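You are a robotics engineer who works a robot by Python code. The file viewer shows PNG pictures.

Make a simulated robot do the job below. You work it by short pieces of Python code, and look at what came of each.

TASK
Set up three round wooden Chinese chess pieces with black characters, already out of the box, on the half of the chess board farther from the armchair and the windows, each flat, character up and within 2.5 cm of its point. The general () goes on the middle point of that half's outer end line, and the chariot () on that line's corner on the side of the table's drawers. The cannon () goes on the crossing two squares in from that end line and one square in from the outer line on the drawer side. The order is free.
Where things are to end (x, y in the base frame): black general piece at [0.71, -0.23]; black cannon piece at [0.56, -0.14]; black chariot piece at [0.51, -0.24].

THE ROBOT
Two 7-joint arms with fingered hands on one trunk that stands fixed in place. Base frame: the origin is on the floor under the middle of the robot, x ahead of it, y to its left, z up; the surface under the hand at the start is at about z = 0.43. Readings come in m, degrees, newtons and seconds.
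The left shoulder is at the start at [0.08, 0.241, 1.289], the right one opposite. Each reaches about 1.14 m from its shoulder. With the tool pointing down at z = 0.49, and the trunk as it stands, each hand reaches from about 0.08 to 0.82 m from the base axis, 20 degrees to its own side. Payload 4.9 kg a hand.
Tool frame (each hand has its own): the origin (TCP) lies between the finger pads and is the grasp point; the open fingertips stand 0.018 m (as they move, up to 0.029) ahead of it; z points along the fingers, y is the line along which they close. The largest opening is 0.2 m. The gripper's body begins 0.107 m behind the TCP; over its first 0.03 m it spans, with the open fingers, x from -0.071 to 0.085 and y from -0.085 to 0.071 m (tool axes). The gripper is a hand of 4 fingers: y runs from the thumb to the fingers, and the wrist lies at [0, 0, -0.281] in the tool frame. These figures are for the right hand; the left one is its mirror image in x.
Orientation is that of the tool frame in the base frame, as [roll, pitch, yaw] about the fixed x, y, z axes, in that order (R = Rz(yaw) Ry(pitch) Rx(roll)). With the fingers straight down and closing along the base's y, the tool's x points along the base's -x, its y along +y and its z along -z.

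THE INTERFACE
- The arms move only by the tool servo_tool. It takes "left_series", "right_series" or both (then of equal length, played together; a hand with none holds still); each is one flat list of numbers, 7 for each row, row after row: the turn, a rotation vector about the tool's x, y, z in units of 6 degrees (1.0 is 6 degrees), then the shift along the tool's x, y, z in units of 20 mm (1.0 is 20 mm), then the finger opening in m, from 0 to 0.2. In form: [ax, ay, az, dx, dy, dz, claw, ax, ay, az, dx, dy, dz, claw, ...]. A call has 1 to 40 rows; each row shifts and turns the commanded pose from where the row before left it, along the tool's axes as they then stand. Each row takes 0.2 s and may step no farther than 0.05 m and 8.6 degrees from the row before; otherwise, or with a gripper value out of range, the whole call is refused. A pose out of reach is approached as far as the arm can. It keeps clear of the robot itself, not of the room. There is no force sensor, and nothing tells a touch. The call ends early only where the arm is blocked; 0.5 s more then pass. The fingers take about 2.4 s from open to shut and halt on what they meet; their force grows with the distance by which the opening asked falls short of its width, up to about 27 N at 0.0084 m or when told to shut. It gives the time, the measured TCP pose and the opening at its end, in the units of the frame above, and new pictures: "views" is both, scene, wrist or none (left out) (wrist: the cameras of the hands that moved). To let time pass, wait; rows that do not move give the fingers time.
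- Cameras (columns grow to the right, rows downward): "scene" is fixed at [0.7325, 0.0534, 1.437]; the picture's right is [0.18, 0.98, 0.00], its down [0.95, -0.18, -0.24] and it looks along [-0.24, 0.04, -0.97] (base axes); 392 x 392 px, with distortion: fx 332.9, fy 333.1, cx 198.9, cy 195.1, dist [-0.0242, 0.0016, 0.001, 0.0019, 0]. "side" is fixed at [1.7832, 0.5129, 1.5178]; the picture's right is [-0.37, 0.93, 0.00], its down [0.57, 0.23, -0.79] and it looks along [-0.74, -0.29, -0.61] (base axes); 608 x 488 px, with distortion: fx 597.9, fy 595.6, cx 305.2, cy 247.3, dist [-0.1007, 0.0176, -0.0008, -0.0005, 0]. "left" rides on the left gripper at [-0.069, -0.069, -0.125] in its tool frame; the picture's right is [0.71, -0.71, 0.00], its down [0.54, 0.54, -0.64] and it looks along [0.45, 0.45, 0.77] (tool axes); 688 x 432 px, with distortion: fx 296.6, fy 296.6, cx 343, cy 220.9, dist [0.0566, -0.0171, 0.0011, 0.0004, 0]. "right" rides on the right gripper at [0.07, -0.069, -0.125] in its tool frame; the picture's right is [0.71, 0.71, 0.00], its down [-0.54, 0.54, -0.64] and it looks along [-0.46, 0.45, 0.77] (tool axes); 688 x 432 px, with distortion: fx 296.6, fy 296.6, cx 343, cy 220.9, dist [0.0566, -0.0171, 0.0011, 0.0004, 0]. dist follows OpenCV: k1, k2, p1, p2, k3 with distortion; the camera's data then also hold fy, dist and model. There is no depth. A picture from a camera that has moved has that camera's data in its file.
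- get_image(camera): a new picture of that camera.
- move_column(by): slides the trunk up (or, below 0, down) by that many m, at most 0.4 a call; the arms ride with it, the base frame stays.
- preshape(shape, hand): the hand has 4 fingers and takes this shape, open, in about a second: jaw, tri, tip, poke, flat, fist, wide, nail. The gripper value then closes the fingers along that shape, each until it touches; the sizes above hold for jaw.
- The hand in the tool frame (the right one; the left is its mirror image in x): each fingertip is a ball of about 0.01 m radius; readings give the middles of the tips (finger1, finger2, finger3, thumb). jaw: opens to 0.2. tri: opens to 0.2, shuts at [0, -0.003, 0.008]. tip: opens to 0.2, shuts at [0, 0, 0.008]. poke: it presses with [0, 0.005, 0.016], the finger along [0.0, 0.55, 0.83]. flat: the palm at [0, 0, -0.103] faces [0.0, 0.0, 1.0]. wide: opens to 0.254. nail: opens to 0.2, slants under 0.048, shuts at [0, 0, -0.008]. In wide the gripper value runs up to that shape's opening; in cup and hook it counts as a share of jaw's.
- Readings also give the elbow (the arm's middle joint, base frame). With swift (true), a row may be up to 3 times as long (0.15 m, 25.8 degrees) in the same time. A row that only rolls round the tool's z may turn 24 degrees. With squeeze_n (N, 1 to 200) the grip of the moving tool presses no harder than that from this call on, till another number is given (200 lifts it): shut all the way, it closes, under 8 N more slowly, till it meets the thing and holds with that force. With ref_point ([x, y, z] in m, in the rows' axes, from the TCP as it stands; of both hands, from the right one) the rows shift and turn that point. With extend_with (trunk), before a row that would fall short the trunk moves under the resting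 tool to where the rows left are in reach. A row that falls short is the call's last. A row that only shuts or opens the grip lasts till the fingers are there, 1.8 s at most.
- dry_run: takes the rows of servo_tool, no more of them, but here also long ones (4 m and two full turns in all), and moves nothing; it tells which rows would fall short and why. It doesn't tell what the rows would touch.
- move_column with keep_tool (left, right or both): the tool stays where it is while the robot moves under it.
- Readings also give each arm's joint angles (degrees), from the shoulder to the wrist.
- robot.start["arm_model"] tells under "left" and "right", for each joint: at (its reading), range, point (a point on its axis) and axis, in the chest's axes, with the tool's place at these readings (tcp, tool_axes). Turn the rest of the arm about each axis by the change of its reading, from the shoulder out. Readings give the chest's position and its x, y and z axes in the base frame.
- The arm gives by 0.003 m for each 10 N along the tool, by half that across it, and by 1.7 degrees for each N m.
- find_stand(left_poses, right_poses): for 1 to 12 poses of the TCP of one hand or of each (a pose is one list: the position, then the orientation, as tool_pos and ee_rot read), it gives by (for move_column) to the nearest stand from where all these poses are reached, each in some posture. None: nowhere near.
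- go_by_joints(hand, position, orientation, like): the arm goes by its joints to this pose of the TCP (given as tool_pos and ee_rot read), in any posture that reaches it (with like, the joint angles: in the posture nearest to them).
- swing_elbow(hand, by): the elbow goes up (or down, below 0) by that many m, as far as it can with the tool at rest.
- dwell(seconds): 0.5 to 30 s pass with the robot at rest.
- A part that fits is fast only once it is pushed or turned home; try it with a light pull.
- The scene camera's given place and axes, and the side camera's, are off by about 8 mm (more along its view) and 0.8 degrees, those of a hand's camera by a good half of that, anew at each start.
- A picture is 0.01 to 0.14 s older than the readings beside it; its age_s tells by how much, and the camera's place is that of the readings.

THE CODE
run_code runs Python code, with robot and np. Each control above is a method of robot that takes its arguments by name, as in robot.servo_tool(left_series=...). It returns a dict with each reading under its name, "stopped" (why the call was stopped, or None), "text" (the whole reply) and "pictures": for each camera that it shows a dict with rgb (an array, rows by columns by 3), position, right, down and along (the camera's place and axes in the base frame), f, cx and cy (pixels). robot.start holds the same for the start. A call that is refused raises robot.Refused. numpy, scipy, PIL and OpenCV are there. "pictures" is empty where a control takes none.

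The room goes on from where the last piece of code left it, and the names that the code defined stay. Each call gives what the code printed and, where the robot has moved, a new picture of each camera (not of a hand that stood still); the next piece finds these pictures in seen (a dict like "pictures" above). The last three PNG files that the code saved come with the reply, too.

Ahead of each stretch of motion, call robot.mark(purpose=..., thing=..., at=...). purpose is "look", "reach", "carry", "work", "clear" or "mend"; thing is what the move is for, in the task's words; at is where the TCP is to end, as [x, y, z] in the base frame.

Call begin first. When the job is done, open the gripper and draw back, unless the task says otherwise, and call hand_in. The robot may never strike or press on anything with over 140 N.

Request:
begin()

```text
The code runs in /workdir/runs/start0.
clock: 0.0
left_tool_pos: [0.5401, 0.2296, 0.7009]
left_ee_rot: [-179.9, -0.1, 179.9]
left_grip_width: 0.1997
left_shape: jaw
left_fingertips: [[-0.1106, 0.0005, 0.0078], [0.0003, 0.1102, 0.0087], [0.1098, -0.0001, 0.0083], [0.0003, -0.1103, 0.0081]]
left_joint angles: [0.0, 3.3, -1.4, 112.0, 0.1, -115.2, 91.4]
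left_elbow: [0.1468, 0.2377, 0.842]
right_tool_pos: [0.5288, -0.2538, 0.6334]
right_ee_rot: [180.0, -0.1, -180.0]
right_grip_width: 0.1999
right_shape: jaw
right_fingertips: [[0.1091, -0.0001, 0.0069], [0.0, 0.1091, 0.0079], [-0.1086, -0.0001, 0.0074], [-0.0002, -0.1101, 0.008]]
right_joint angles: [9.1, -0.3, -7.5, 106.4, 0.0, -106.0, -91.6]
right_elbow: [0.1218, -0.2424, 0.8392]
trunk travel left (down, up): [-0.307, 0.533]
chest position: [0.0044, -0.0003, 1.2885]
chest axes: [[1.0, 0.0, -0.0028], [0.0, 1.0, 0.0001], [0.0028, -0.0001, 1.0]]
at 0 s; pictures: scene, right, left, side
```

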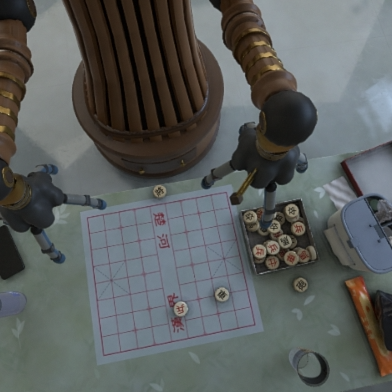

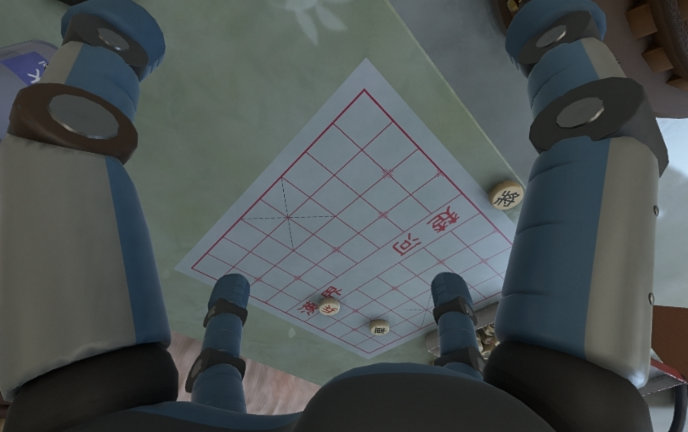

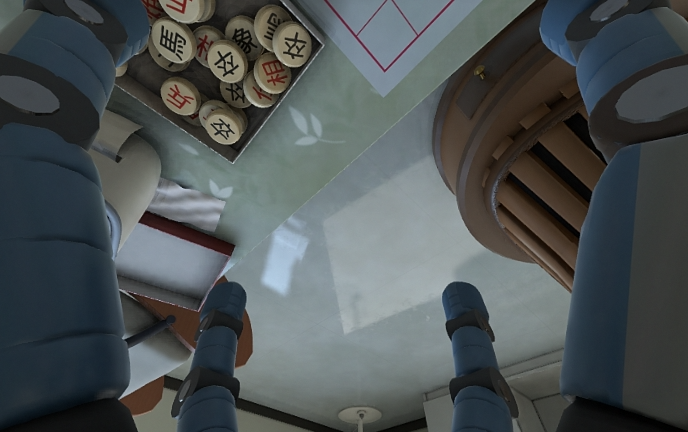

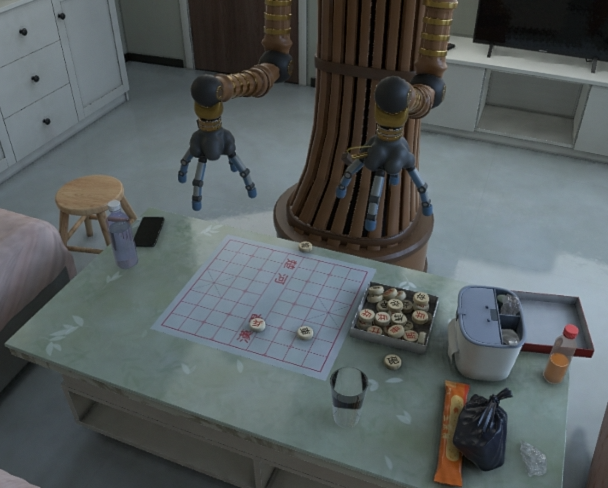

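```python
from PIL import Image
import cv2, json
print(robot.start.keys())
P=robot.start['pictures']
for k,v in P.items():
    print(k,{a:(b if a!='rgb' else b.shape) for a,b in v.items()})
def up(img,box,s,name):
    im=Image.fromarray(img).crop(box); im=im.resize((im.width*s,im.height*s),Image.LANCZOS); im.save(name)
up(P['scene']['rgb'],(60,160,340,380),4,'a.png')
up(P['side']['rgb'],(140,210,460,420),4,'b.png')
up(P['right']['rgb'],(280,150,560,380),4,'c.png')
print(robot.start['arm_model'])
print(robot.start['text'])
```

```text
dict_keys(['stopped', 'text', 'clock', 'left_tool_pos', 'left_ee_rot', 'left_grip_width', 'left_shape', 'left_fingertips', 'left_joint angles', 'left_elbow', 'right_tool_pos', 'right_ee_rot', 'right_grip_width', 'right_shape', 'right_fingertips', 'right_joint angles', 'right_elbow', 'trunk travel left (down, up)', 'chest position', 'chest axes', 'pictures', 'arm_model'])
scene {'position': array([0.7325, 0.0534, 1.437 ]), 'right': array([0.1814, 0.9834, 0.    ]), 'down': array([ 0.954 , -0.176 , -0.2425]), 'along': array([-0.2385,  0.044 , -0.9701]), 'f': 332.9, 'cx': 198.9, 'cy': 195.1, 'fy': 333.1, 'dist': array([-0.0242,  0.0016,  0.001 ,  0.0019,  0.    ]), 'model': 'radial', 'age_s': 0.097, 'rgb': (392, 392, 3)}
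right {'position': array([ 0.4595, -0.3238,  0.7592]), 'right': array([-0.7068,  0.7074,  0.0021]), 'down': array([0.543 , 0.5407, 0.6424]), 'along': array([ 0.4532,  0.4553, -0.7664]), 'f': 296.6, 'cx': 343.0, 'cy': 220.9, 'fy': 296.6, 'dist': array([ 0.0566, -0.0171,  0.0011,  0.0004,  0.    ]), 'model': 'radial', 'age_s': 0.041, 'rgb': (432, 688, 3)}
left {'position': array([0.6099, 0.1622, 0.8268]), 'right': array([-7.084e-01, -7.058e-01, -2.000e-04]), 'down': array([-0.5402,  0.542 ,  0.6438]), 'along': array([-0.4542,  0.4562, -0.7652]), 'f': 296.6, 'cx': 343.0, 'cy': 220.9, 'fy': 296.6, 'dist': array([ 0.0566, -0.0171,  0.0011,  0.0004,  0.    ]), 'model': 'radial', 'age_s': 0.03, 'rgb': (432, 688, 3)}
side {'position': array([1.7832, 0.5129, 1.5178]), 'right': array([-0.3696,  0.9292,  0.    ]), 'down': array([ 0.5657,  0.225 , -0.7934]), 'along': array([-0.7372, -0.2932, -0.6088]), 'f': 597.9, 'cx': 305.2, 'cy': 247.3, 'fy': 595.6, 'dist': array([-0.1007,  0.0176, -0.0008, -0.0005,  0.    ]), 'model': 'radial', 'age_s': 0.09, 'rgb': (488, 608, 3)}
{'left': {'at': [0.02, 3.28, -1.41, 112.02, 0.08, -115.2, 91.43], 'range': [[-107.0, 107.0], [-66.0, 124.0], [-147.0, 147.0], [2.0, 147.0], [-164.0, 164.0], [-115.0, 115.0], [-172.0, 172.0]], 'point': [[0.076, 0.241, 0.1107], [0.0763, 0.241, 0.0003], [0.0844, 0.241, -0.1336], [0.1445, 0.24, -0.4436], [0.2816, 0.2366, -0.4242], [0.5349, 0.2303, -0.3035], [0.5352, 0.2303, -0.3735]], 'axis': [[-0.0028, 0.0001, 1.0], [0.0003, -1.0, 0.0001], [-0.0601, 0.0, 0.9982], [-0.0243, -0.9997, -0.0014], [-0.9026, 0.0225, -0.4299], [-0.0249, -0.9997, -0.0001], [-0.0046, 0.0, 1.0]], 'slides': [False, False, False, False, False, False, False], 'tcp': [0.5362, 0.2303, -0.5842], 'tool_axes': [[-1.0, 0.0, -0.0046], [0.0, 1.0, 0.0], [0.0046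, 0.0, -1.0]]}, 'right': {'at': [9.13, -0.3, -7.53, 106.36, -0.04, -105.95, -91.6], 'range': [[-107.0, 107.0], [-66.0, 124.0], [-147.0, 147.0], [2.0, 147.0], [-164.0, 164.0], [-115.0, 115.0], [-172.0, 172.0]], 'point': [[0.076, -0.2409, 0.1107], [0.0763, -0.2409, 0.0004], [0.076, -0.2408, -0.1338], [0.1167, -0.2417, -0.4469], [0.255, -0.2456, -0.4498], [0.5245, -0.2532, -0.3714], [0.5248, -0.2532, -0.4414]], 'axis': [[0.0028, -0.0001, -1.0], [-0.1587, -0.9873, -0.0004], [-0.0023, 0.0008, -1.0], [-0.0281, -0.9996, -0.0007], [0.9598, -0.0271, 0.2794], [-0.0282, -0.9996, -0.0001], [0.0047, 0.0, -1.0]], 'slides': [False, False, False, False, False, False, False], 'tcp': [0.5258, -0.2532, -0.6521], 'tool_axes': [[-1.0, 0.0002, -0.0047], [0.0002, 1.0, 0.0], [0.0047, 0.0, -1.0]]}}
clock: 0.0
left_tool_pos: [0.5401, 0.2296, 0.7009]
left_ee_rot: [-179.9, -0.1, 179.9]
left_grip_width: 0.1997
left_shape: jaw
left_fingertips: [[-0.1106, 0.0005, 0.0078], [0.0003, 0.1102, 0.0087], [0.1098, -0.0001, 0.0083], [0.0003, -0.1103, 0.0081]]
left_joint angles: [0.0, 3.3, -1.4, 112.0, 0.1, -115.2, 91.4]
left_elbow: [0.1468, 0.2377, 0.842]
right_tool_pos: [0.5288, -0.2538, 0.6334]
right_ee_rot: [180.0, -0.1, -180.0]
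right_grip_width: 0.1999
right_shape: jaw
right_fingertips: [[0.1091, -0.0001, 0.0069], [0.0, 0.1091, 0.0079], [-0.1086, -0.0001, 0.0074], [-0.0002, -0.1101, 0.008]]
right_joint angles: [9.1, -0.3, -7.5, 106.4, 0.0, -106.0, -91.6]
right_elbow: [0.1218, -0.2424, 0.8392]
trunk travel left (down, up): [-0.307, 0.533]
chest position: [0.0044, -0.0003, 1.2885]
chest axes: [[1.0, 0.0, -0.0028], [0.0, 1.0, 0.0001], [0.0028, -0.0001, 1.0]]
at 0 s; pictures: a.png, b.png, c.png
```

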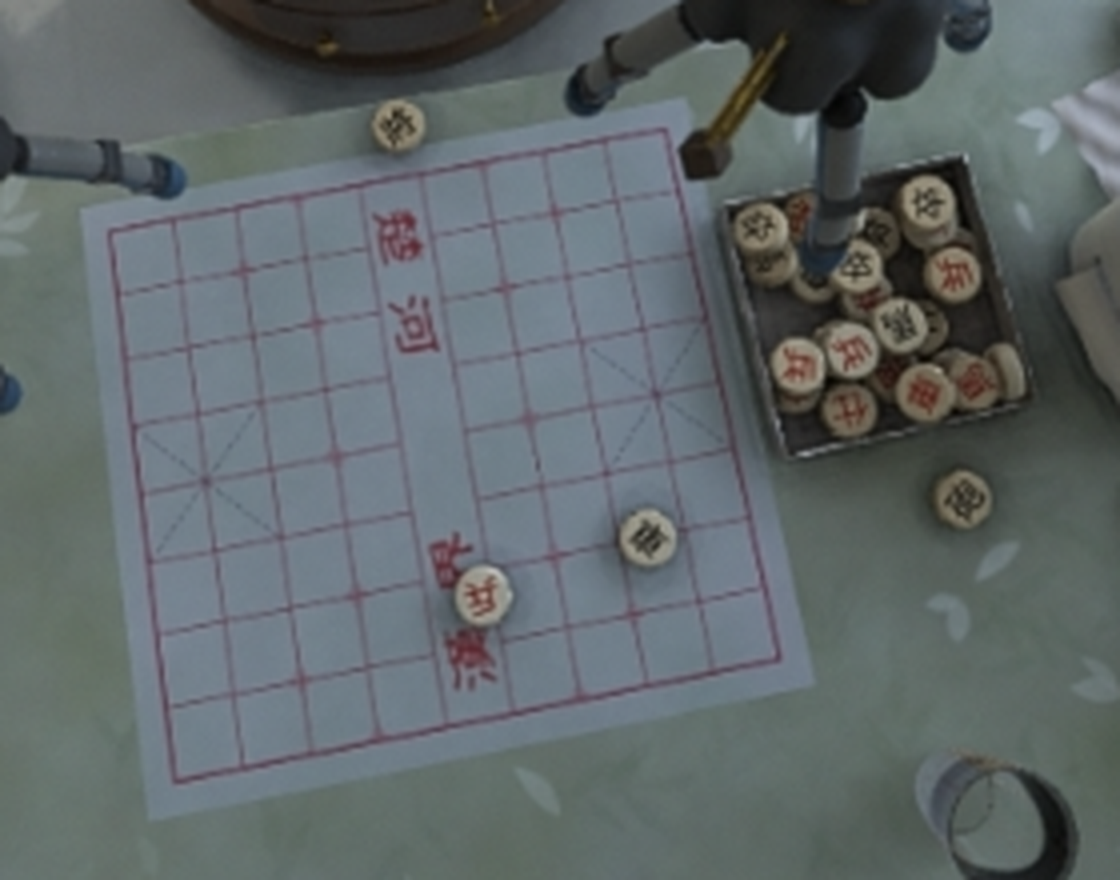

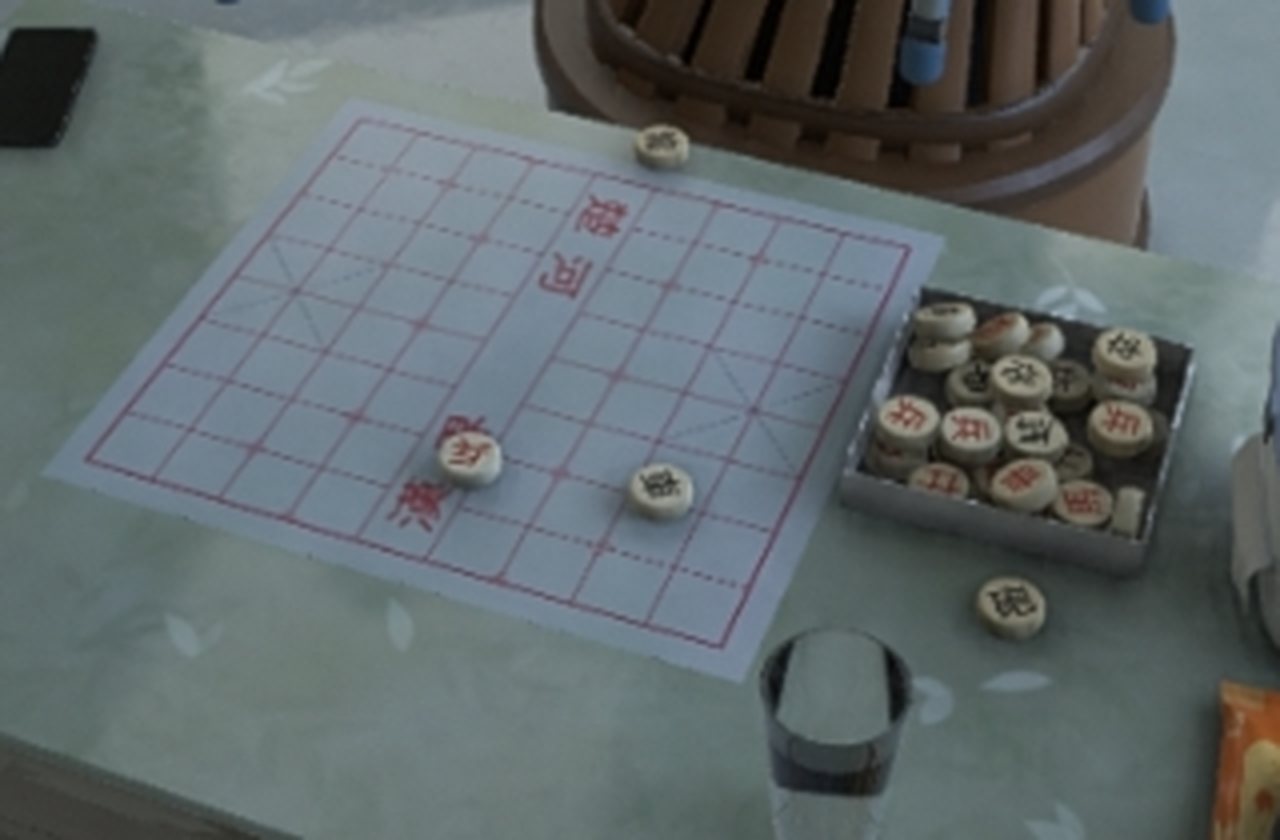

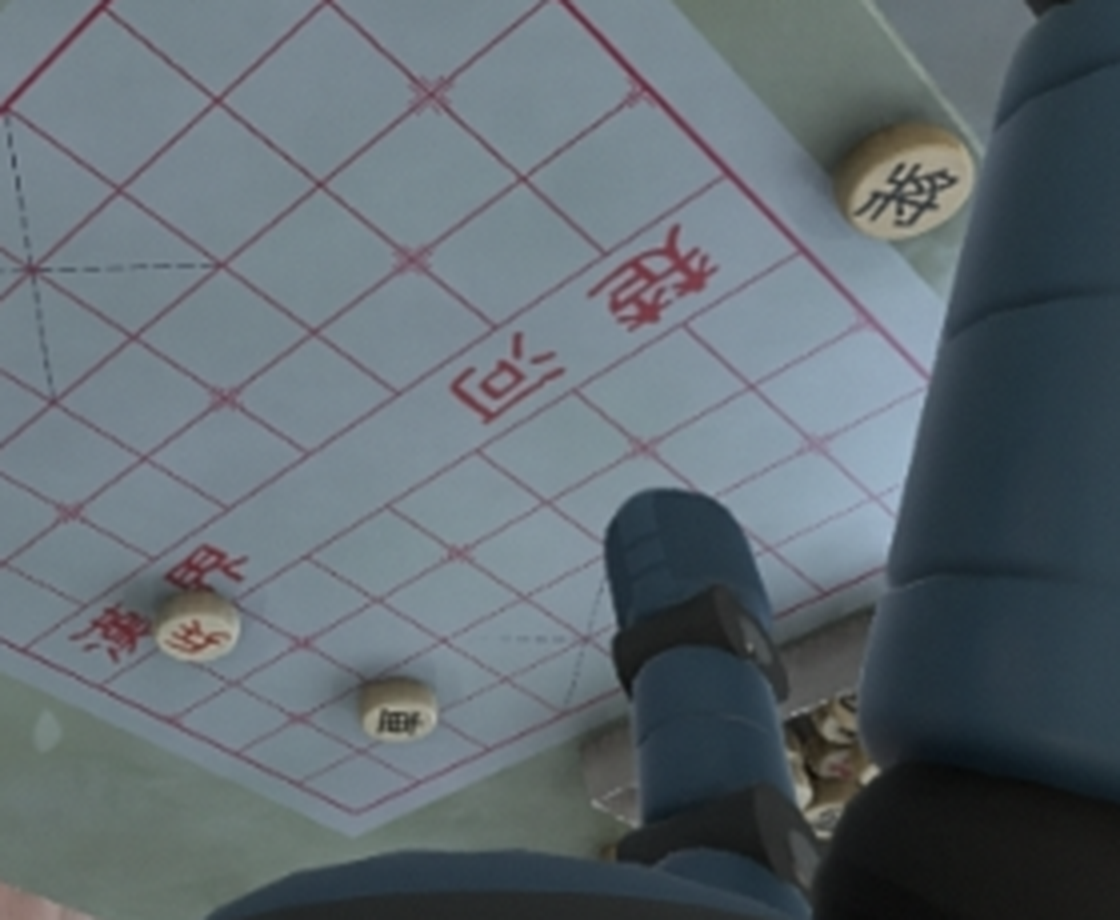

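```python
def Kd(c):
    return np.array([[c['f'],0,c['cx']],[0,c.get('fy',c['f']),c['cy']],[0,0,1.]]),np.array(c['dist'],float)
def Rm(c):
    R=np.array([c['right'],c['down'],c['along']],float)
    U,_,V=np.linalg.svd(R); return U@V
def ray(c,uv):
    K,d=Kd(c)
    p=cv2.undistortPointsIter(np.array([[uv]],float),K,d,None,None,(3,100,1e-9))[0,0]
    v=Rm(c).T@np.array([p[0],p[1],1]); return v/np.linalg.norm(v)
def onz(c,uv,z):
    v=ray(c,uv);o=np.array(c['position']);return o+v*(z-o[2])/v[2]
def proj(c,X):
    K,d=Kd(c);X=np.atleast_2d(np.array(X,float))
    Y=(X-c['position'])@Rm(c).T
    return cv2.projectPoints(Y,np.zeros(3),np.zeros(3),K,d)[0][:,0]
def tri(obs):
    A=np.zeros((3,3));b=np.zeros(3)
    for c,uv in obs:
        v=ray(c,uv);M=np.eye(3)-np.outer(v,v);A+=M;b+=M@c['position']
    X=np.linalg.solve(A,b)
    return X,[np.round(proj(c,X)[0]-uv,1) for c,uv in obs]
S,D,Rc,Lc=P['scene'],P['side'],P['right'],P['left']
fa=lambda x,y:np.array([60+(x+.5)/4-.5,160+(y+.5)/4-.5])
fb=lambda x,y:np.array([140+(x+.5)/4-.5,210+(y+.5)/4-.5])
fc=lambda x,y:np.array([280+(x+.5)/4-.5,150+(y+.5)/4-.5])
pts={'c00':[(S,fa(109,232)),(D,fb(360,119)),(Rc,np.array([364,90.]))],
'c80':[(S,fa(176,781)),(D,fb(86,461)),(Rc,np.array([191,268.]))],
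'c09':[(S,fa(667,129)),(D,fb(911,247)),(Lc,np.array([385,71.]))],
'c89':[(S,fa(779,659)),(D,fb(724,647)),(Rc,fc(357,812))],
'gen':[(S,fa(399,125)),(D,fb(662,141)),(Rc,fc(909,191))],
'char':[(S,fa(648,538)),(D,fb(661,487)),(Rc,fc(399,720))],
'sold':[(S,fa(484,597)),(D,fb(469,453)),(Rc,fc(196,635))],
'can':[(S,fa(964,499)),(D,fb(1011,601))]}
for k,o in pts.items():
    X,r=tri(o);print(k,X.round(4),r,[onz(c,uv,0.43 if k[1] in '08' else 0.448).round(3) for c,uv in o])
up(S['rgb'],(285,270,317,302),20,'a.png')
up(D['rgb'],(375,345,411,381),20,'b.png')
up(Lc['rgb'],(100,0,420,200),4,'c.png')
```

```text
c00 [ 0.5047 -0.2448  0.4323] [array([2.9, 3.3]), array([-0.2, -2.7]), array([ 1.7, -8.4])] [array([ 0.492, -0.253,  0.43 ]), array([ 0.514, -0.24 ,  0.43 ]), array([ 0.512, -0.239,  0.43 ])]
c80 [ 0.8972 -0.2404  0.4276] [array([3.1, 2.1]), array([ 0.3, -3. ]), array([-2. , -4.2])] [array([ 0.89 , -0.248,  0.43 ]), array([ 0.909, -0.234,  0.43 ]), array([ 0.901, -0.234,  0.43 ])]
c09 [0.4953 0.1912 0.4199] [array([1.9, 2. ]), array([-0.4,  0.3]), array([6.5, 3. ])] [array([0.49 , 0.185, 0.43 ]), array([0.506, 0.195, 0.43 ]), array([0.506, 0.194, 0.43 ])]
c89 [0.8912 0.193  0.4223] [array([2.5, 0.8]), array([-1.8, -1.8]), array([ 0.1, -2.2])] [array([0.887, 0.185, 0.43 ]), array([0.901, 0.201, 0.43 ]), array([0.888, 0.188, 0.43 ])]
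gen [ 0.4624 -0.0151  0.4417] [array([1.8, 2.9]), array([-0.8, -1.6]), array([ 5. , -4.2])] [array([ 0.454, -0.019,  0.448]), array([ 0.477, -0.007,  0.448]), array([ 0.47 , -0.019,  0.448])]
char [0.7931 0.1149 0.4374] [array([2.1, 1.5]), array([-1.2, -2.1]), array([ 0.6, -2.7])] [array([0.787, 0.109, 0.448]), array([0.808, 0.124, 0.448]), array([0.789, 0.107, 0.448])]
sold [ 0.8112 -0.0086  0.439 ] [array([2. , 1.4]), array([-0.7, -2.1]), array([ 0.1, -2.8])] [array([ 0.806, -0.013,  0.448]), array([0.826, 0.001, 0.448]), array([ 0.808, -0.012,  0.448])]
can [0.8028 0.3466 0.4266] [array([ 0.8, -0.6]), array([-1.2,  0.2])] [array([0.802, 0.338, 0.448]), array([0.82 , 0.352, 0.448])]
at 0 s; pictures: a.png, b.png, c.png
```

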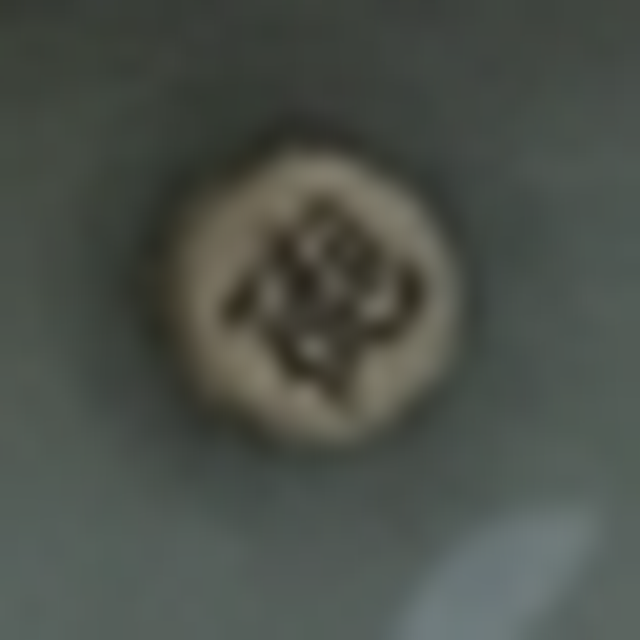

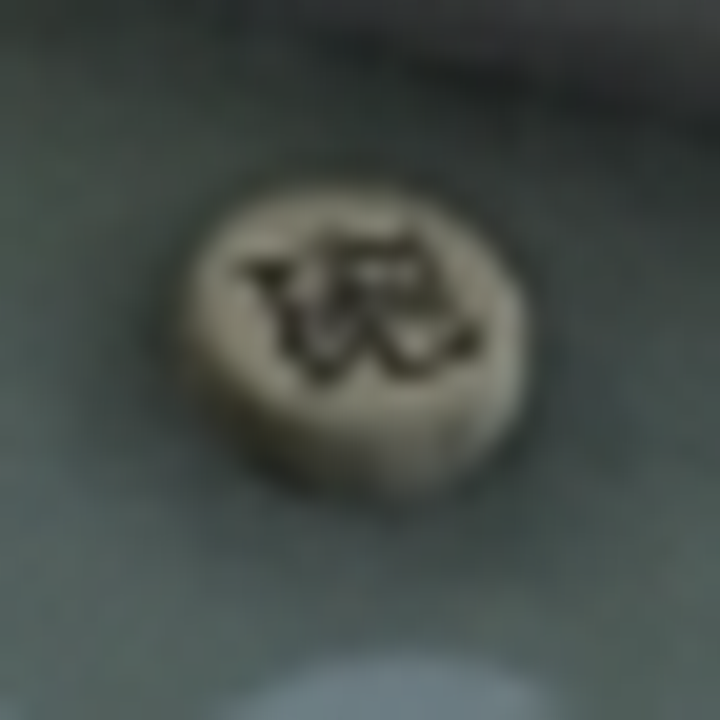

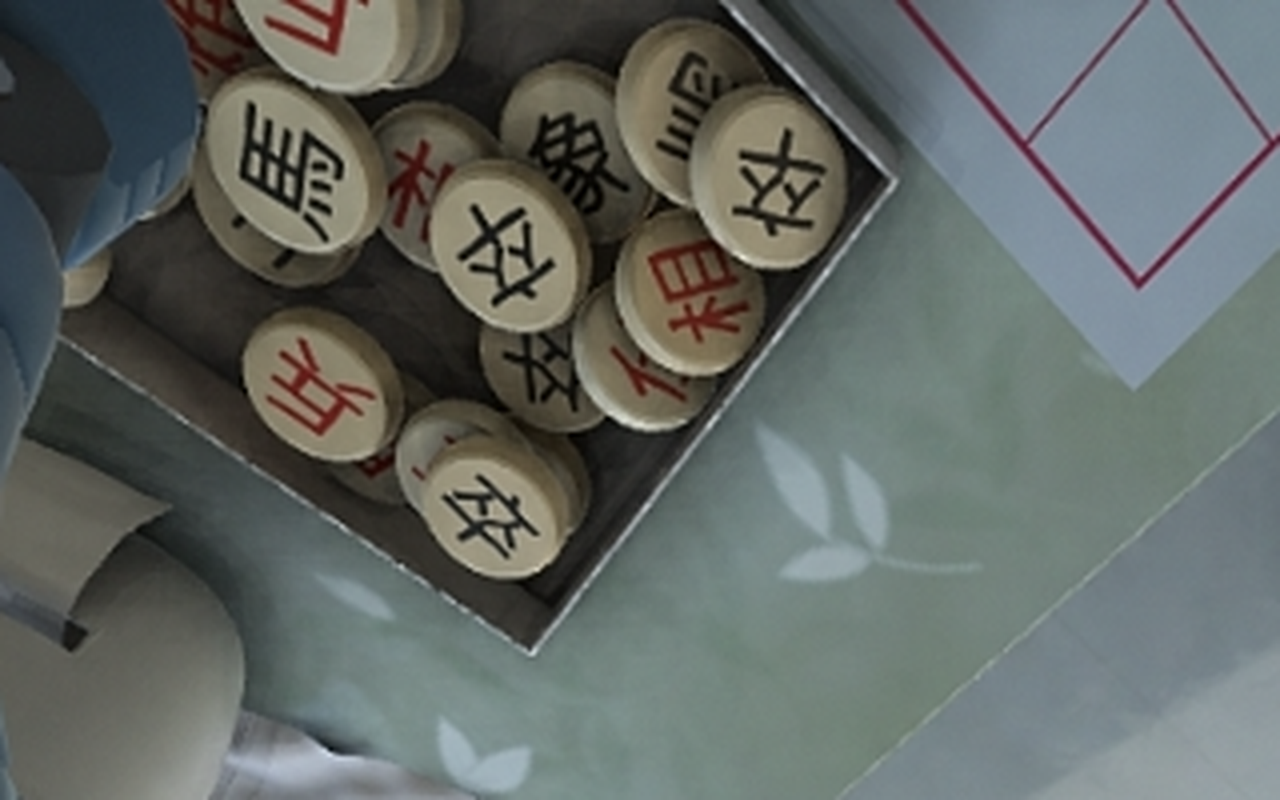

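```python
from scipy.spatial.transform import Rotation as Rot
from scipy.optimize import least_squares
from scipy.ndimage import map_coordinates, gaussian_filter
CAMS=['scene','side','right','left']
def corr(c,e):
    # e: 3 shift, 3 rotation in the camera's own axes
    R=Rm(c); c2=dict(c)
    c2['position']=np.array(c['position'])+R.T@e[:3]
    R2=Rot.from_rotvec(e[3:]).as_matrix().T@R
    c2['right'],c2['down'],c2['along']=R2
    return c2
def bpt(b,i,j):
    x0,y0,z,yaw,sx,sy=b
    i=np.asarray(i,float);j=np.asarray(j,float)
    u=(i-4)*sx; v=(j-4.5)*sy
    return np.stack([x0+np.cos(yaw)*u-np.sin(yaw)*v,y0+np.sin(yaw)*u+np.cos(yaw)*v,z+0*u],-1)
views=[('scene',S),('side',D),('right',Rc),('left',Lc)]
ptobs=[]
for k in ['c00','c80','c09','c89']:
    for c,uv in pts[k]:
        vi=[n for n,(nm,cc) in enumerate(views) if cc is c][0]
        ptobs.append((vi,int(k[1]),int(k[2]),uv))
fl=lambda x,y:np.array([100+(x+.5)/4-.5,(y+.5)/4-.5])
ptobs+= [(3,1,9,fl(1027,146)),(3,0,8,fl(1273,143))]
lineobs=[]
extra=[]
def unpack(p): return p[:6],{n:p[6+6*k:12+6*k] for k,n in enumerate(CAMS)}
def res(p,usept=True):
    b,E=unpack(p);r=[]
    cs=[corr(c,E[n]) for n,c in views]
    # the readings' own noise for each hand picture
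    for k,(n,c) in enumerate(views):
        if len(p)>30+6*k and n in('left','right'):
            e=p[30+6*k:36+6*k]; cs[k]=corr(cs[k],e)
    if len(p)>30:
        r+=list((p[30:].reshape(-1,6)/np.array([.0004]*3+[.0012]*3)).ravel())
    if usept:
        for vi,i,j,uv in ptobs: r+=list((proj(cs[vi],bpt(b,i,j))[0]-uv)/1.0)
    for vi,I,J,UV,N in lineobs:
        d=((proj(cs[vi],bpt(b,I,J))-UV)*N).sum(1); r+=list(d/0.8)
    for n in CAMS:
        s=1 if n in('scene','side') else .55
        r+=list(E[n][:3]/(np.array([.005,.005,.008])*s))+list(E[n][3:]/(np.radians(.5)*s))
    r.append((b[2]-.43)/.004)
    for f in extra: r+=list(f(b,E,cs))
    return np.array(r)
p=np.r_[.70,-.02,.43,0,.049,.048,np.zeros(24)]
sol=least_squares(res,p,x_scale=.01);p=sol.x;print(p[:6],sol.cost)
def findlines(vi,p,w=2.5):
    b,E=unpack(p);n,c0=views[vi];c=corr(c0,E[n])
    im=c0['rgb'].astype(float)
    lum=gaussian_filter(im[...,1],.5); red=gaussian_filter(im[...,0]-im[...,1],.7)
    I=[];J=[];UV=[];N=[]
    segs=[]
    for i in range(9):
        for j in np.arange(0,9):
            if j==4 and 0<i<8: continue
            for t in(.35,.65): segs.append((i,j+t,0,.05))
    for j in range(10):
        for i in range(8):
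            for t in(.35,.65): segs.append((i+t,j,.05,0))
    ts=np.arange(-w-1.5,w+1.51,.25)
    for i,j,di,dj in segs:
        X=bpt(b,i,j)
        Y=Rm(c)@(X-c['position'])
        if Y[2]<.03 or np.hypot(Y[0],Y[1])/Y[2]>1.4: continue
        q=proj(c,[X,bpt(b,i+di,j+dj)]);t=q[1]-q[0];t/=np.linalg.norm(t);nn=np.array([-t[1],t[0]])
        if not(6<q[0][0]<im.shape[1]-6 and 6<q[0][1]<im.shape[0]-6):continue
        g=q[0]+ts[:,None,None]*nn+np.arange(-2,2.1,1)[None,:,None]*t
        L=map_coordinates(lum,[g[...,1],g[...,0]],order=1).mean(1);Rr=map_coordinates(red,[g[...,1],g[...,0]],order=1).mean(1)
        k=np.argmin(L);bg=min(L[0],L[-1])
        if abs(ts[k])>w or bg-L[k]<6 or abs(L[0]-L[-1])>.6*(bg-L[k]) or Rr[k]-max(Rr[0],Rr[-1])<2: continue
        wt=np.clip(bg-L-.4*(bg-L[k]),0,None);o=(wt*ts).sum()/wt.sum()
        I.append(i);J.append(j);UV.append(q[0]+o*nn);N.append(nn)
    return vi,np.array(I),np.array(J),np.array(UV).reshape(-1,2),np.array(N).reshape(-1,2)
for it in range(3):
    lineobs=[findlines(v,p) for v in range(len(views))];lineobs=[l for l in lineobs if len(l[1])]
    sol=least_squares(res,p,x_scale=.01,loss='soft_l1');p=sol.x
    print(p[:6].round(4),sol.cost,[len(l[1]) for l in lineobs])
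b,E=unpack(p)
for n in CAMS: print(n,(E[n][:3]*1000).round(1),np.degrees(E[n][3:]).round(2))
cs=[corr(c,E[n]) for n,c in views]
for vi,I,J,UV,N in lineobs: print(vi,np.std(((proj(cs[vi],bpt(b,I,J))-UV)*N).sum(1)))
cov=np.linalg.inv(sol.jac.T@sol.jac);print(np.sqrt(np.diag(cov))[:6])
for k in['gen','char','sold','can']:
    o=[(cs[[n for n,(nm,cc) in enumerate(views) if cc is c][0]],uv) for c,uv in pts[k]]
    X,r=tri(o);print(k,X.round(4),r)
print(bpt(b,[4,0,1],[0,0,2]))
```

```text
[ 0.7061688  -0.01989641  0.4295847   0.01374585  0.049328    0.04823694] 4.725135253197403
[ 0.7059 -0.0197  0.4311  0.0146  0.0495  0.0482] 11.016566912073955 [267, 248, 230, 12]
[ 0.7059 -0.0197  0.4311  0.0146  0.0495  0.0482] 11.041724053034958 [267, 248, 233, 12]
[ 0.7059 -0.0197  0.4311  0.0146  0.0495  0.0482] 11.042366551145001 [267, 248, 233, 12]
scene [3.4 4.5 0.4] [-0.48  0.56 -0.61]
side [-0.   1.9 -1.1] [ 0.13  0.03 -0.04]
right [ 0.1  0.8 -5.6] [-0.36 -0.01  0.18]
left [ 1.6 -0.6  5.3] [-0.01  0.06  0.04]
0 0.10644596415746527
1 0.08812034241247023
2 0.05230120875069533
3 0.2324473525202484
[0.00237692 0.0024662  0.00275796 0.00323373 0.00021566 0.00020593]
gen [ 0.4697 -0.0087  0.4442] [array([-0.2, -0.1]), array([-0. ,  0.2]), array([0.2, 0.4])]
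char [0.8024 0.1228 0.4439] [array([0.1, 0. ]), array([-0.1, -0.1]), array([-0.1, -0.1])]
sold [ 8.210e-01 -4.000e-04  4.442e-01] [array([-0.3, -0.2]), array([0.1, 0.3]), array([0. , 0.4])]
can [0.8156 0.3525 0.4452] [array([-0.,  0.]), array([ 0., -0.])]
[[ 0.70902114 -0.23633016  0.43106703]
 [ 0.51116322 -0.2392159   0.43106703]
 [ 0.55922315 -0.14219299  0.43106703]]
at 0 s; pictures: none, as the robot has not moved
```

```python
from PIL import ImageDraw
def overlay(c,box,s,curves,name):
    im=Image.fromarray(c['rgb']).crop(box); im=im.resize((im.width*s,im.height*s),Image.BICUBIC)
    d=ImageDraw.Draw(im)
    for X,col in curves:
        q=(proj(c,X)+.5-np.array(box[:2]))*s
        for a in q: d.ellipse([a[0]-1.5,a[1]-1.5,a[0]+1.5,a[1]+1.5],fill=col)
    im.save(name);return im
def circ(x,y,z,r,n=48):
    t=np.linspace(0,2*np.pi,n,endpoint=False);return np.stack([x+r*np.cos(t),y+r*np.sin(t),z+0*t],1)
overlay(cs[2],(480,170,535,225),16,[(circ(.4697,-.0087,.4445,.0195),'red'),(circ(.4697,-.0087,.431,.0195),'lime')],'a.png')
overlay(cs[2],(310,290,400,345),12,[(circ(.8024,.1228,.4445,.0195),'red'),(circ(.8024,.1228,.431,.0195),'lime'),(circ(.821,-.0004,.4445,.0195),'red'),(circ(.821,-.0004,.431,.0195),'lime')],'b.png')
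up(D['rgb'],(320,250,608,488),4,'c.png')
for nm,a,bb in [('box far-left top',fa(786,457),fb(840,474)),('box far-right top',fa(1037,401),fb(1146,541)),('box near right',fa(966,156),fb(1194,346))]:
    print(nm,tri([(cs[0],a),(cs[1],bb)]))
print('glass top',tri([(cs[0],fa(1012,830)),(cs[1],fb(836,682))]))
print('edge',onz(cs[0],fa(400,97),.431),onz(cs[2],fc(905,60),.431))
print('bottle',onz(cs[1],(127,262),.431),'phone',onz(cs[1],(150,232),.435))
```

```text
box far-left top (array([0.76420521, 0.2284462 , 0.45876391]), [array([-0.3,  0.2]), array([ 0.4, -0.1])])
box far-right top (array([0.75644421, 0.4172907 , 0.46294207]), [array([ 0.4, -0.3]), array([-0.5,  0.1])])
box near right (array([0.571896  , 0.40908291, 0.46412377]), [array([ 0., -0.]), array([-0.,  0.])])
glass top (array([1.0027027 , 0.30043629, 0.55620725]), [array([-0.2,  0.2]), array([ 0.4, -0. ])])
edge [ 0.44445012 -0.00499493  0.431     ] [ 0.44777263 -0.04570387  0.431     ]
bottle [ 0.72266655 -0.46808912  0.431     ] phone [ 0.57409683 -0.48538631  0.435     ]
at 0 s; pictures: a.png, b.png, c.png
```

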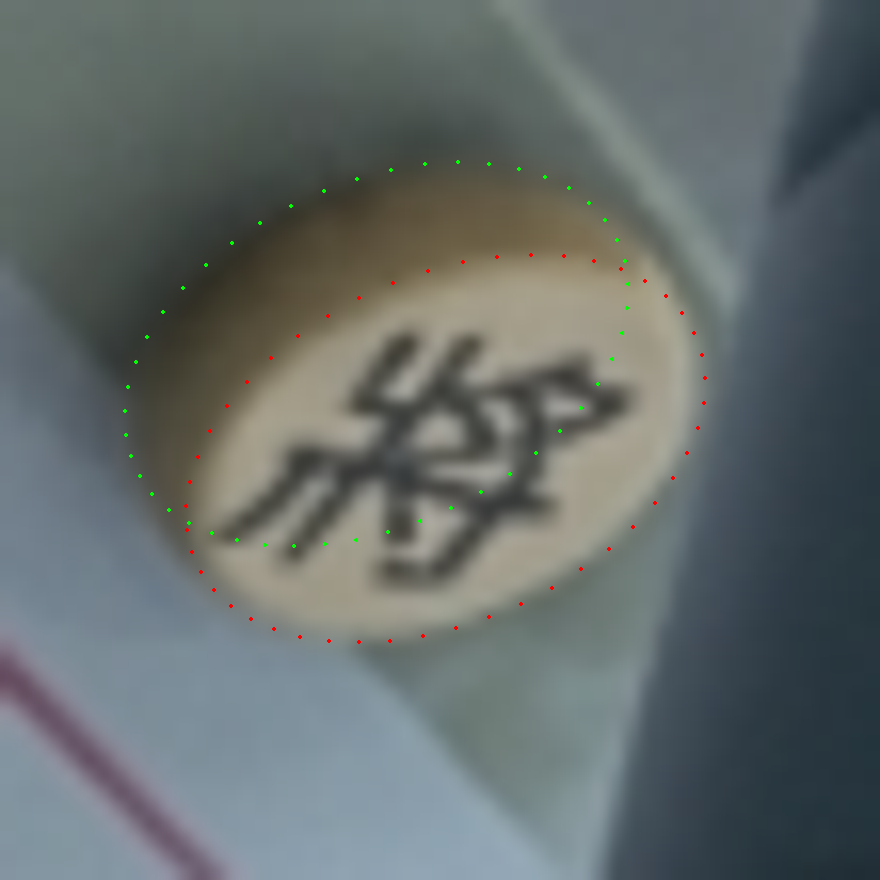

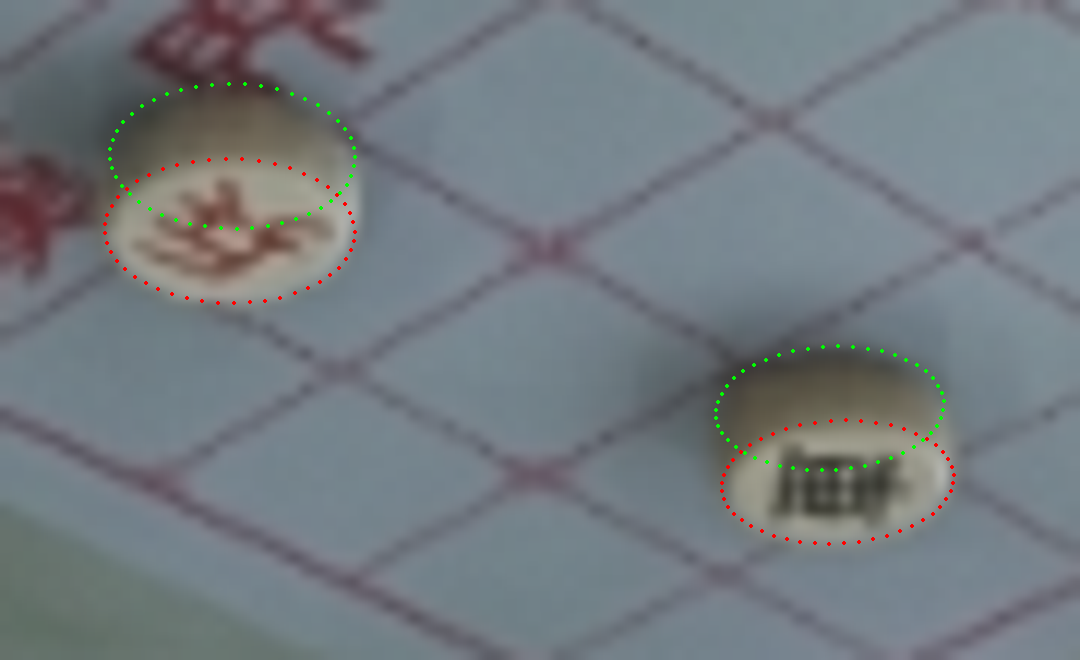

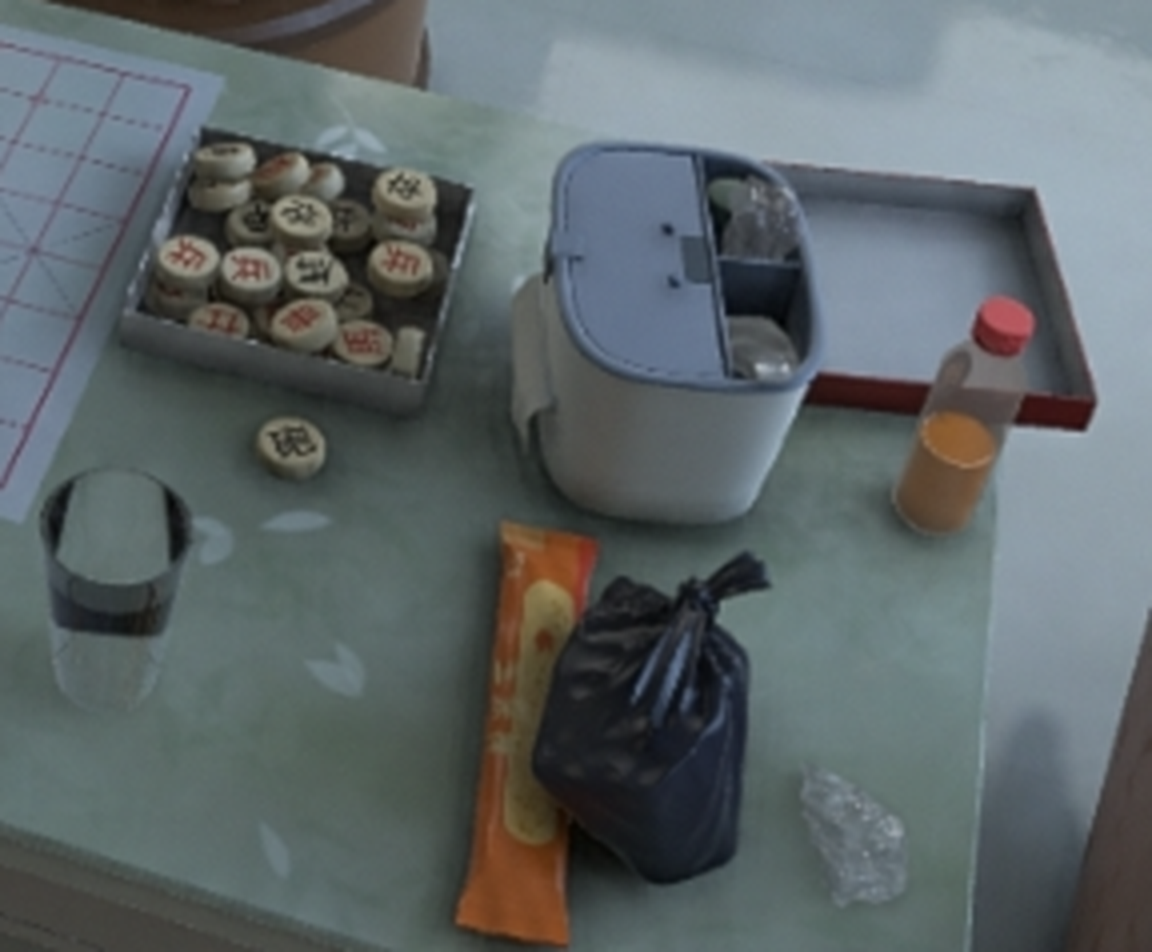

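```python
from scipy.interpolate import CubicSpline, PchipInterpolator
last=dict(robot.start)
def pose(h,r=None):
    r=r or last
    return np.array(r[h+'_tool_pos'],float),Rot.from_euler('xyz',r[h+'_ee_rot'],degrees=True)
def down(yaw): return Rot.from_euler('xyz',[180,0,180+yaw],degrees=True)
def rows_from(p0,R0,Ps,Rs,Gs):
    out=[]
    for p1,R1,g in zip(Ps,Rs,Gs):
        d=R0.inv().apply(p1-p0);w=(R0.inv()*R1).as_rotvec(degrees=True)
        out+=list(w/6)+list(d/.02)+[float(g)];p0,R0=p1,R1
    return [float(x) for x in out]
def path(p0,R0,wps,R1,g0,g1,step=.038,n=None,rspan=(0,1),gspan=(0,1),ramp=.3):
    W=np.array([p0]+[np.array(w,float) for w in wps])
    s=np.r_[0,np.cumsum(np.linalg.norm(np.diff(W,axis=0),axis=1))]
    f=PchipInterpolator(s,W);ss=np.linspace(0,s[-1],600);Q=f(ss)
    L=np.r_[0,np.cumsum(np.linalg.norm(np.diff(Q,axis=0),axis=1))]
    if n is None: n=max(2,int(np.ceil(L[-1]/step/(1-ramp))))
    t=np.linspace(0,1,1001);v=np.minimum(1,np.minimum(t,1-t)/ramp+.03);u=np.r_[0,np.cumsum((v[1:]+v[:-1])/2)];u/=u[-1]
    tt=np.arange(1,n+1)/n;U=np.interp(tt,t,u)
    Ps=f(np.interp(U*L[-1],L,ss))
    w=(R0.inv()*R1).as_rotvec()
    sm=lambda x:(lambda y:y*y*(3-2*y))(np.clip(x,0,1))
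    Rs=[R0*Rot.from_rotvec(w*sm((x-rspan[0])/(rspan[1]-rspan[0]))) for x in tt]
    Gs=[g0+(g1-g0)*np.clip((x-gspan[0])/(gspan[1]-gspan[0]),0,1) for x in tt]
    return list(Ps),Rs,Gs
def show(r,h):
    print('stopped',r['stopped'],'t',r['clock'],r[h+'_tool_pos'],r[h+'_ee_rot'],'w',r[h+'_grip_width'],'\n tips',r[h+'_fingertips'],'\n q',r[h+'_joint angles'],'elbow',r[h+'_elbow'],'chest',r['chest position'])
def play(h,p0,R0,tr,**kw):
    global last
    r=robot.servo_tool(**{h+'_series':rows_from(p0,R0,*tr)},**kw);last=r;show(r,h);return r
GEN=np.array([.4697,-.0087]);CHA=np.array([.8024,.1228]);CAN=np.array([.8156,.3525])
tG,tR,tC=[bpt(b,i,j)[:2] for i,j in[(4,0),(0,0),(1,2)]]
e=lambda yaw:list(down(yaw).as_euler('xyz',degrees=True))
print(robot.find_stand(right_poses=[[*GEN,.458,*e(0)],[*tG,.458,*e(0)]])['text'])
print(robot.find_stand(left_poses=[[*q,z,*e(-45)] for q in(CHA,CAN,tR,tC) for z in(.458,.56)])['text'])
p0,R0=pose('right')
tr=path(p0,R0,[[.485,-.07,.575],[*GEN,.505]],down(0),.2,.062,gspan=(0,.85))
print(len(tr[0]),np.array(tr[0]).round(3))
print(robot.dry_run(right_series=rows_from(p0,R0,*tr))['text'])
```

```text
by: -0.3
by: None
12 [[ 0.527 -0.248  0.633]
 [ 0.524 -0.233  0.633]
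 [ 0.518 -0.209  0.63 ]
 [ 0.511 -0.178  0.623]
 [ 0.503 -0.146  0.613]
 [ 0.496 -0.115  0.599]
 [ 0.489 -0.085  0.584]
 [ 0.482 -0.057  0.566]
 [ 0.476 -0.035  0.542]
 [ 0.473 -0.02   0.522]
 [ 0.47  -0.012  0.51 ]
 [ 0.47  -0.009  0.505]]
every row is in reach
right fingertips at the last pose, as now bent (base frame): [[0.361, -0.008, 0.498], [0.47, 0.101, 0.498], [0.579, -0.008, 0.498], [0.47, -0.118, 0.498]]
at 0 s; pictures: scene, side
```

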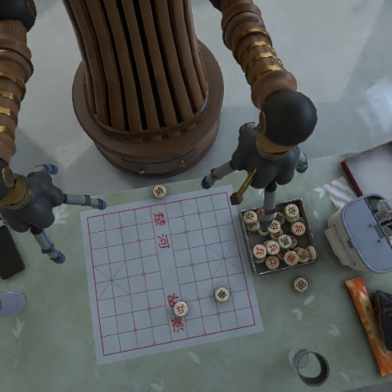

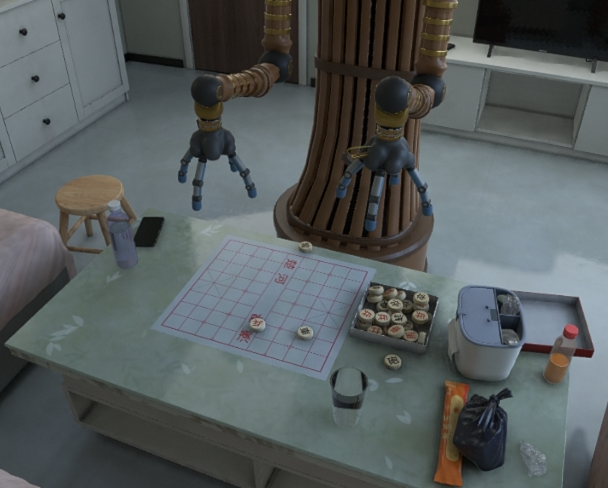

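```python
for h in('right','left'):
  for nm,q in [('GEN',GEN),('tG',tG),('CHA',CHA),('CAN',CAN),('tR',tR),('tC',tC)]:
    out=[]
    for yaw in (0,-45,45):
      for z in (.458,.54):
        out.append(robot.find_stand(**{h+'_poses':[[*map(float,q),z,*map(float,e(yaw))]]})['by'])
    print(h,nm,out)
p0,R0=pose('right')
print(robot.dry_run(right_series=rows_from(p0,R0,[np.r_[GEN,.458],np.r_[GEN,.52],np.r_[tG,.52],np.r_[tG,.458]],[down(0)]*4,[.06]*4))['text'])
p0,R0=pose('left')
for q in (CAN,CHA,tR,tC):
    print(robot.dry_run(left_series=rows_from(p0,R0,[np.r_[q,.54],np.r_[q,.458]],[down(-45)]*2,[.06]*2))['text'])
```

```text
right GEN [-0.1, 0.0, -0.1, 0.0, -0.1, 0.0]
right tG [-0.3, -0.2, -0.3, -0.2, -0.3, -0.2]
right CHA [None, None, None, None, None, None]
right CAN [None, None, None, None, None, None]
right tR [-0.1, 0.0, -0.1, 0.0, -0.1, 0.0]
right tC [-0.1, 0.0, -0.1, 0.0, -0.1, 0.0]
left GEN [-0.1, 0.0, -0.1, 0.0, -0.1, 0.0]
left tG [None, -0.3, None, -0.3, None, -0.3]
left CHA [-0.3, -0.3, -0.3, -0.3, -0.3, -0.3]
left CAN [-0.3, -0.3, -0.3, -0.3, -0.3, -0.3]
left tR [None, None, None, None, None, None]
left tC [-0.3, -0.2, -0.2, -0.1, -0.3, -0.2]
every row is in reach
right fingertips at the last pose, as now bent (base frame): [[0.6, -0.236, 0.451], [0.709, -0.127, 0.451], [0.818, -0.236, 0.452], [0.709, -0.346, 0.451]]
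left hand would fall short: row 1, 2 (row 1: the arm is stretched; short by 0.015 m and 2.0 degrees; the last pose is in reach with the trunk moved by -0.25 m; with extend_with the robot looks for a place from which the rows are in reach)
left fingertips at the last pose, as now bent (base frame): [[0.893, 0.276, 0.452], [0.893, 0.432, 0.452], [0.737, 0.432, 0.452], [0.738, 0.276, 0.452]]
left hand would fall short: row 1, 2 (row 1: the arm is stretched; short by 0.005 m and 1.0 degrees; the last pose is in reach with the trunk moved by -0.1 m; with extend_with the robot looks for a place from which the rows are in reach)
left fingertips at the last pose, as now bent (base frame): [[0.88, 0.047, 0.452], [0.88, 0.202, 0.452], [0.724, 0.202, 0.452], [0.725, 0.046, 0.451]]
left hand would fall short: row 1, 2 (row 1: the arm would meet the other arm; short by 0.083 m and 7.0 degrees; no clear posture reaches the last pose from here; it does with the tool turned by [-21.0, -21.0, 0.0] degrees about the base axes; with extend_with the robot looks for a place from which the rows are in reach)
left fingertips at the last pose, as now bent (base frame): [[0.59, -0.316, 0.45], [0.589, -0.16, 0.451], [0.434, -0.161, 0.45], [0.434, -0.316, 0.45]]
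left hand would fall short: row 2 (row 2: the arm would meet the other arm; short by 0.052 m and 0.0 degrees; the last pose is in reach with the trunk moved by -0.05 m; with extend_with the robot looks for a place from which the rows are in reach)
left fingertips at the last pose, as now bent (base frame): [[0.638, -0.219, 0.451], [0.637, -0.063, 0.451], [0.482, -0.063, 0.451], [0.482, -0.219, 0.45]]
at 0 s; pictures: scene, side
```

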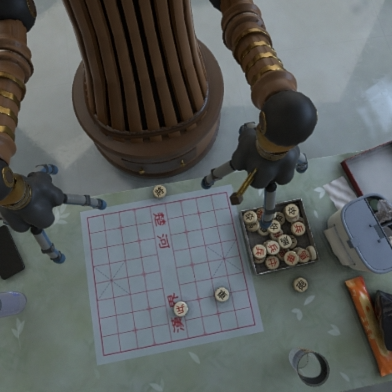

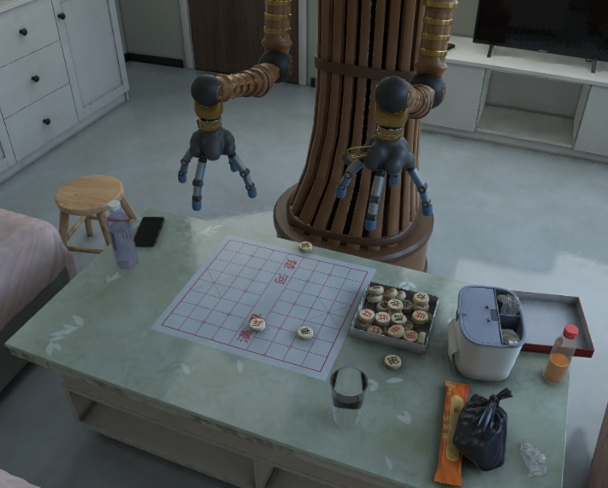

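```python
p0,R0=pose('right')
tr=path(p0,R0,[[.482,-.06,.575],[*GEN,.50]],down(0),.2,.062,gspan=(0,.85))
robot.mark(purpose='reach',thing='black general piece',at=[float(GEN[0]),float(GEN[1]),.459])
r1=play('right',p0,R0,tr,views='both')
```

```text
stopped None t 3.5 [0.4702, -0.0083, 0.5008] [180.0, -0.1, -180.0] w 0.0604 
 tips [[0.0395, 0.0002, 0.0088], [0.0002, 0.0405, 0.0075], [-0.04, 0.0, 0.0075], [-0.0002, -0.0409, 0.0089]] 
 q [-7.2, 0.2, -23.8, 87.3, 0.0, -87.4, -59.0] elbow [0.1207, -0.2194, 0.8412] chest [0.0032, -0.0001, 1.2884]
at 4 s; pictures: scene, right, side
```

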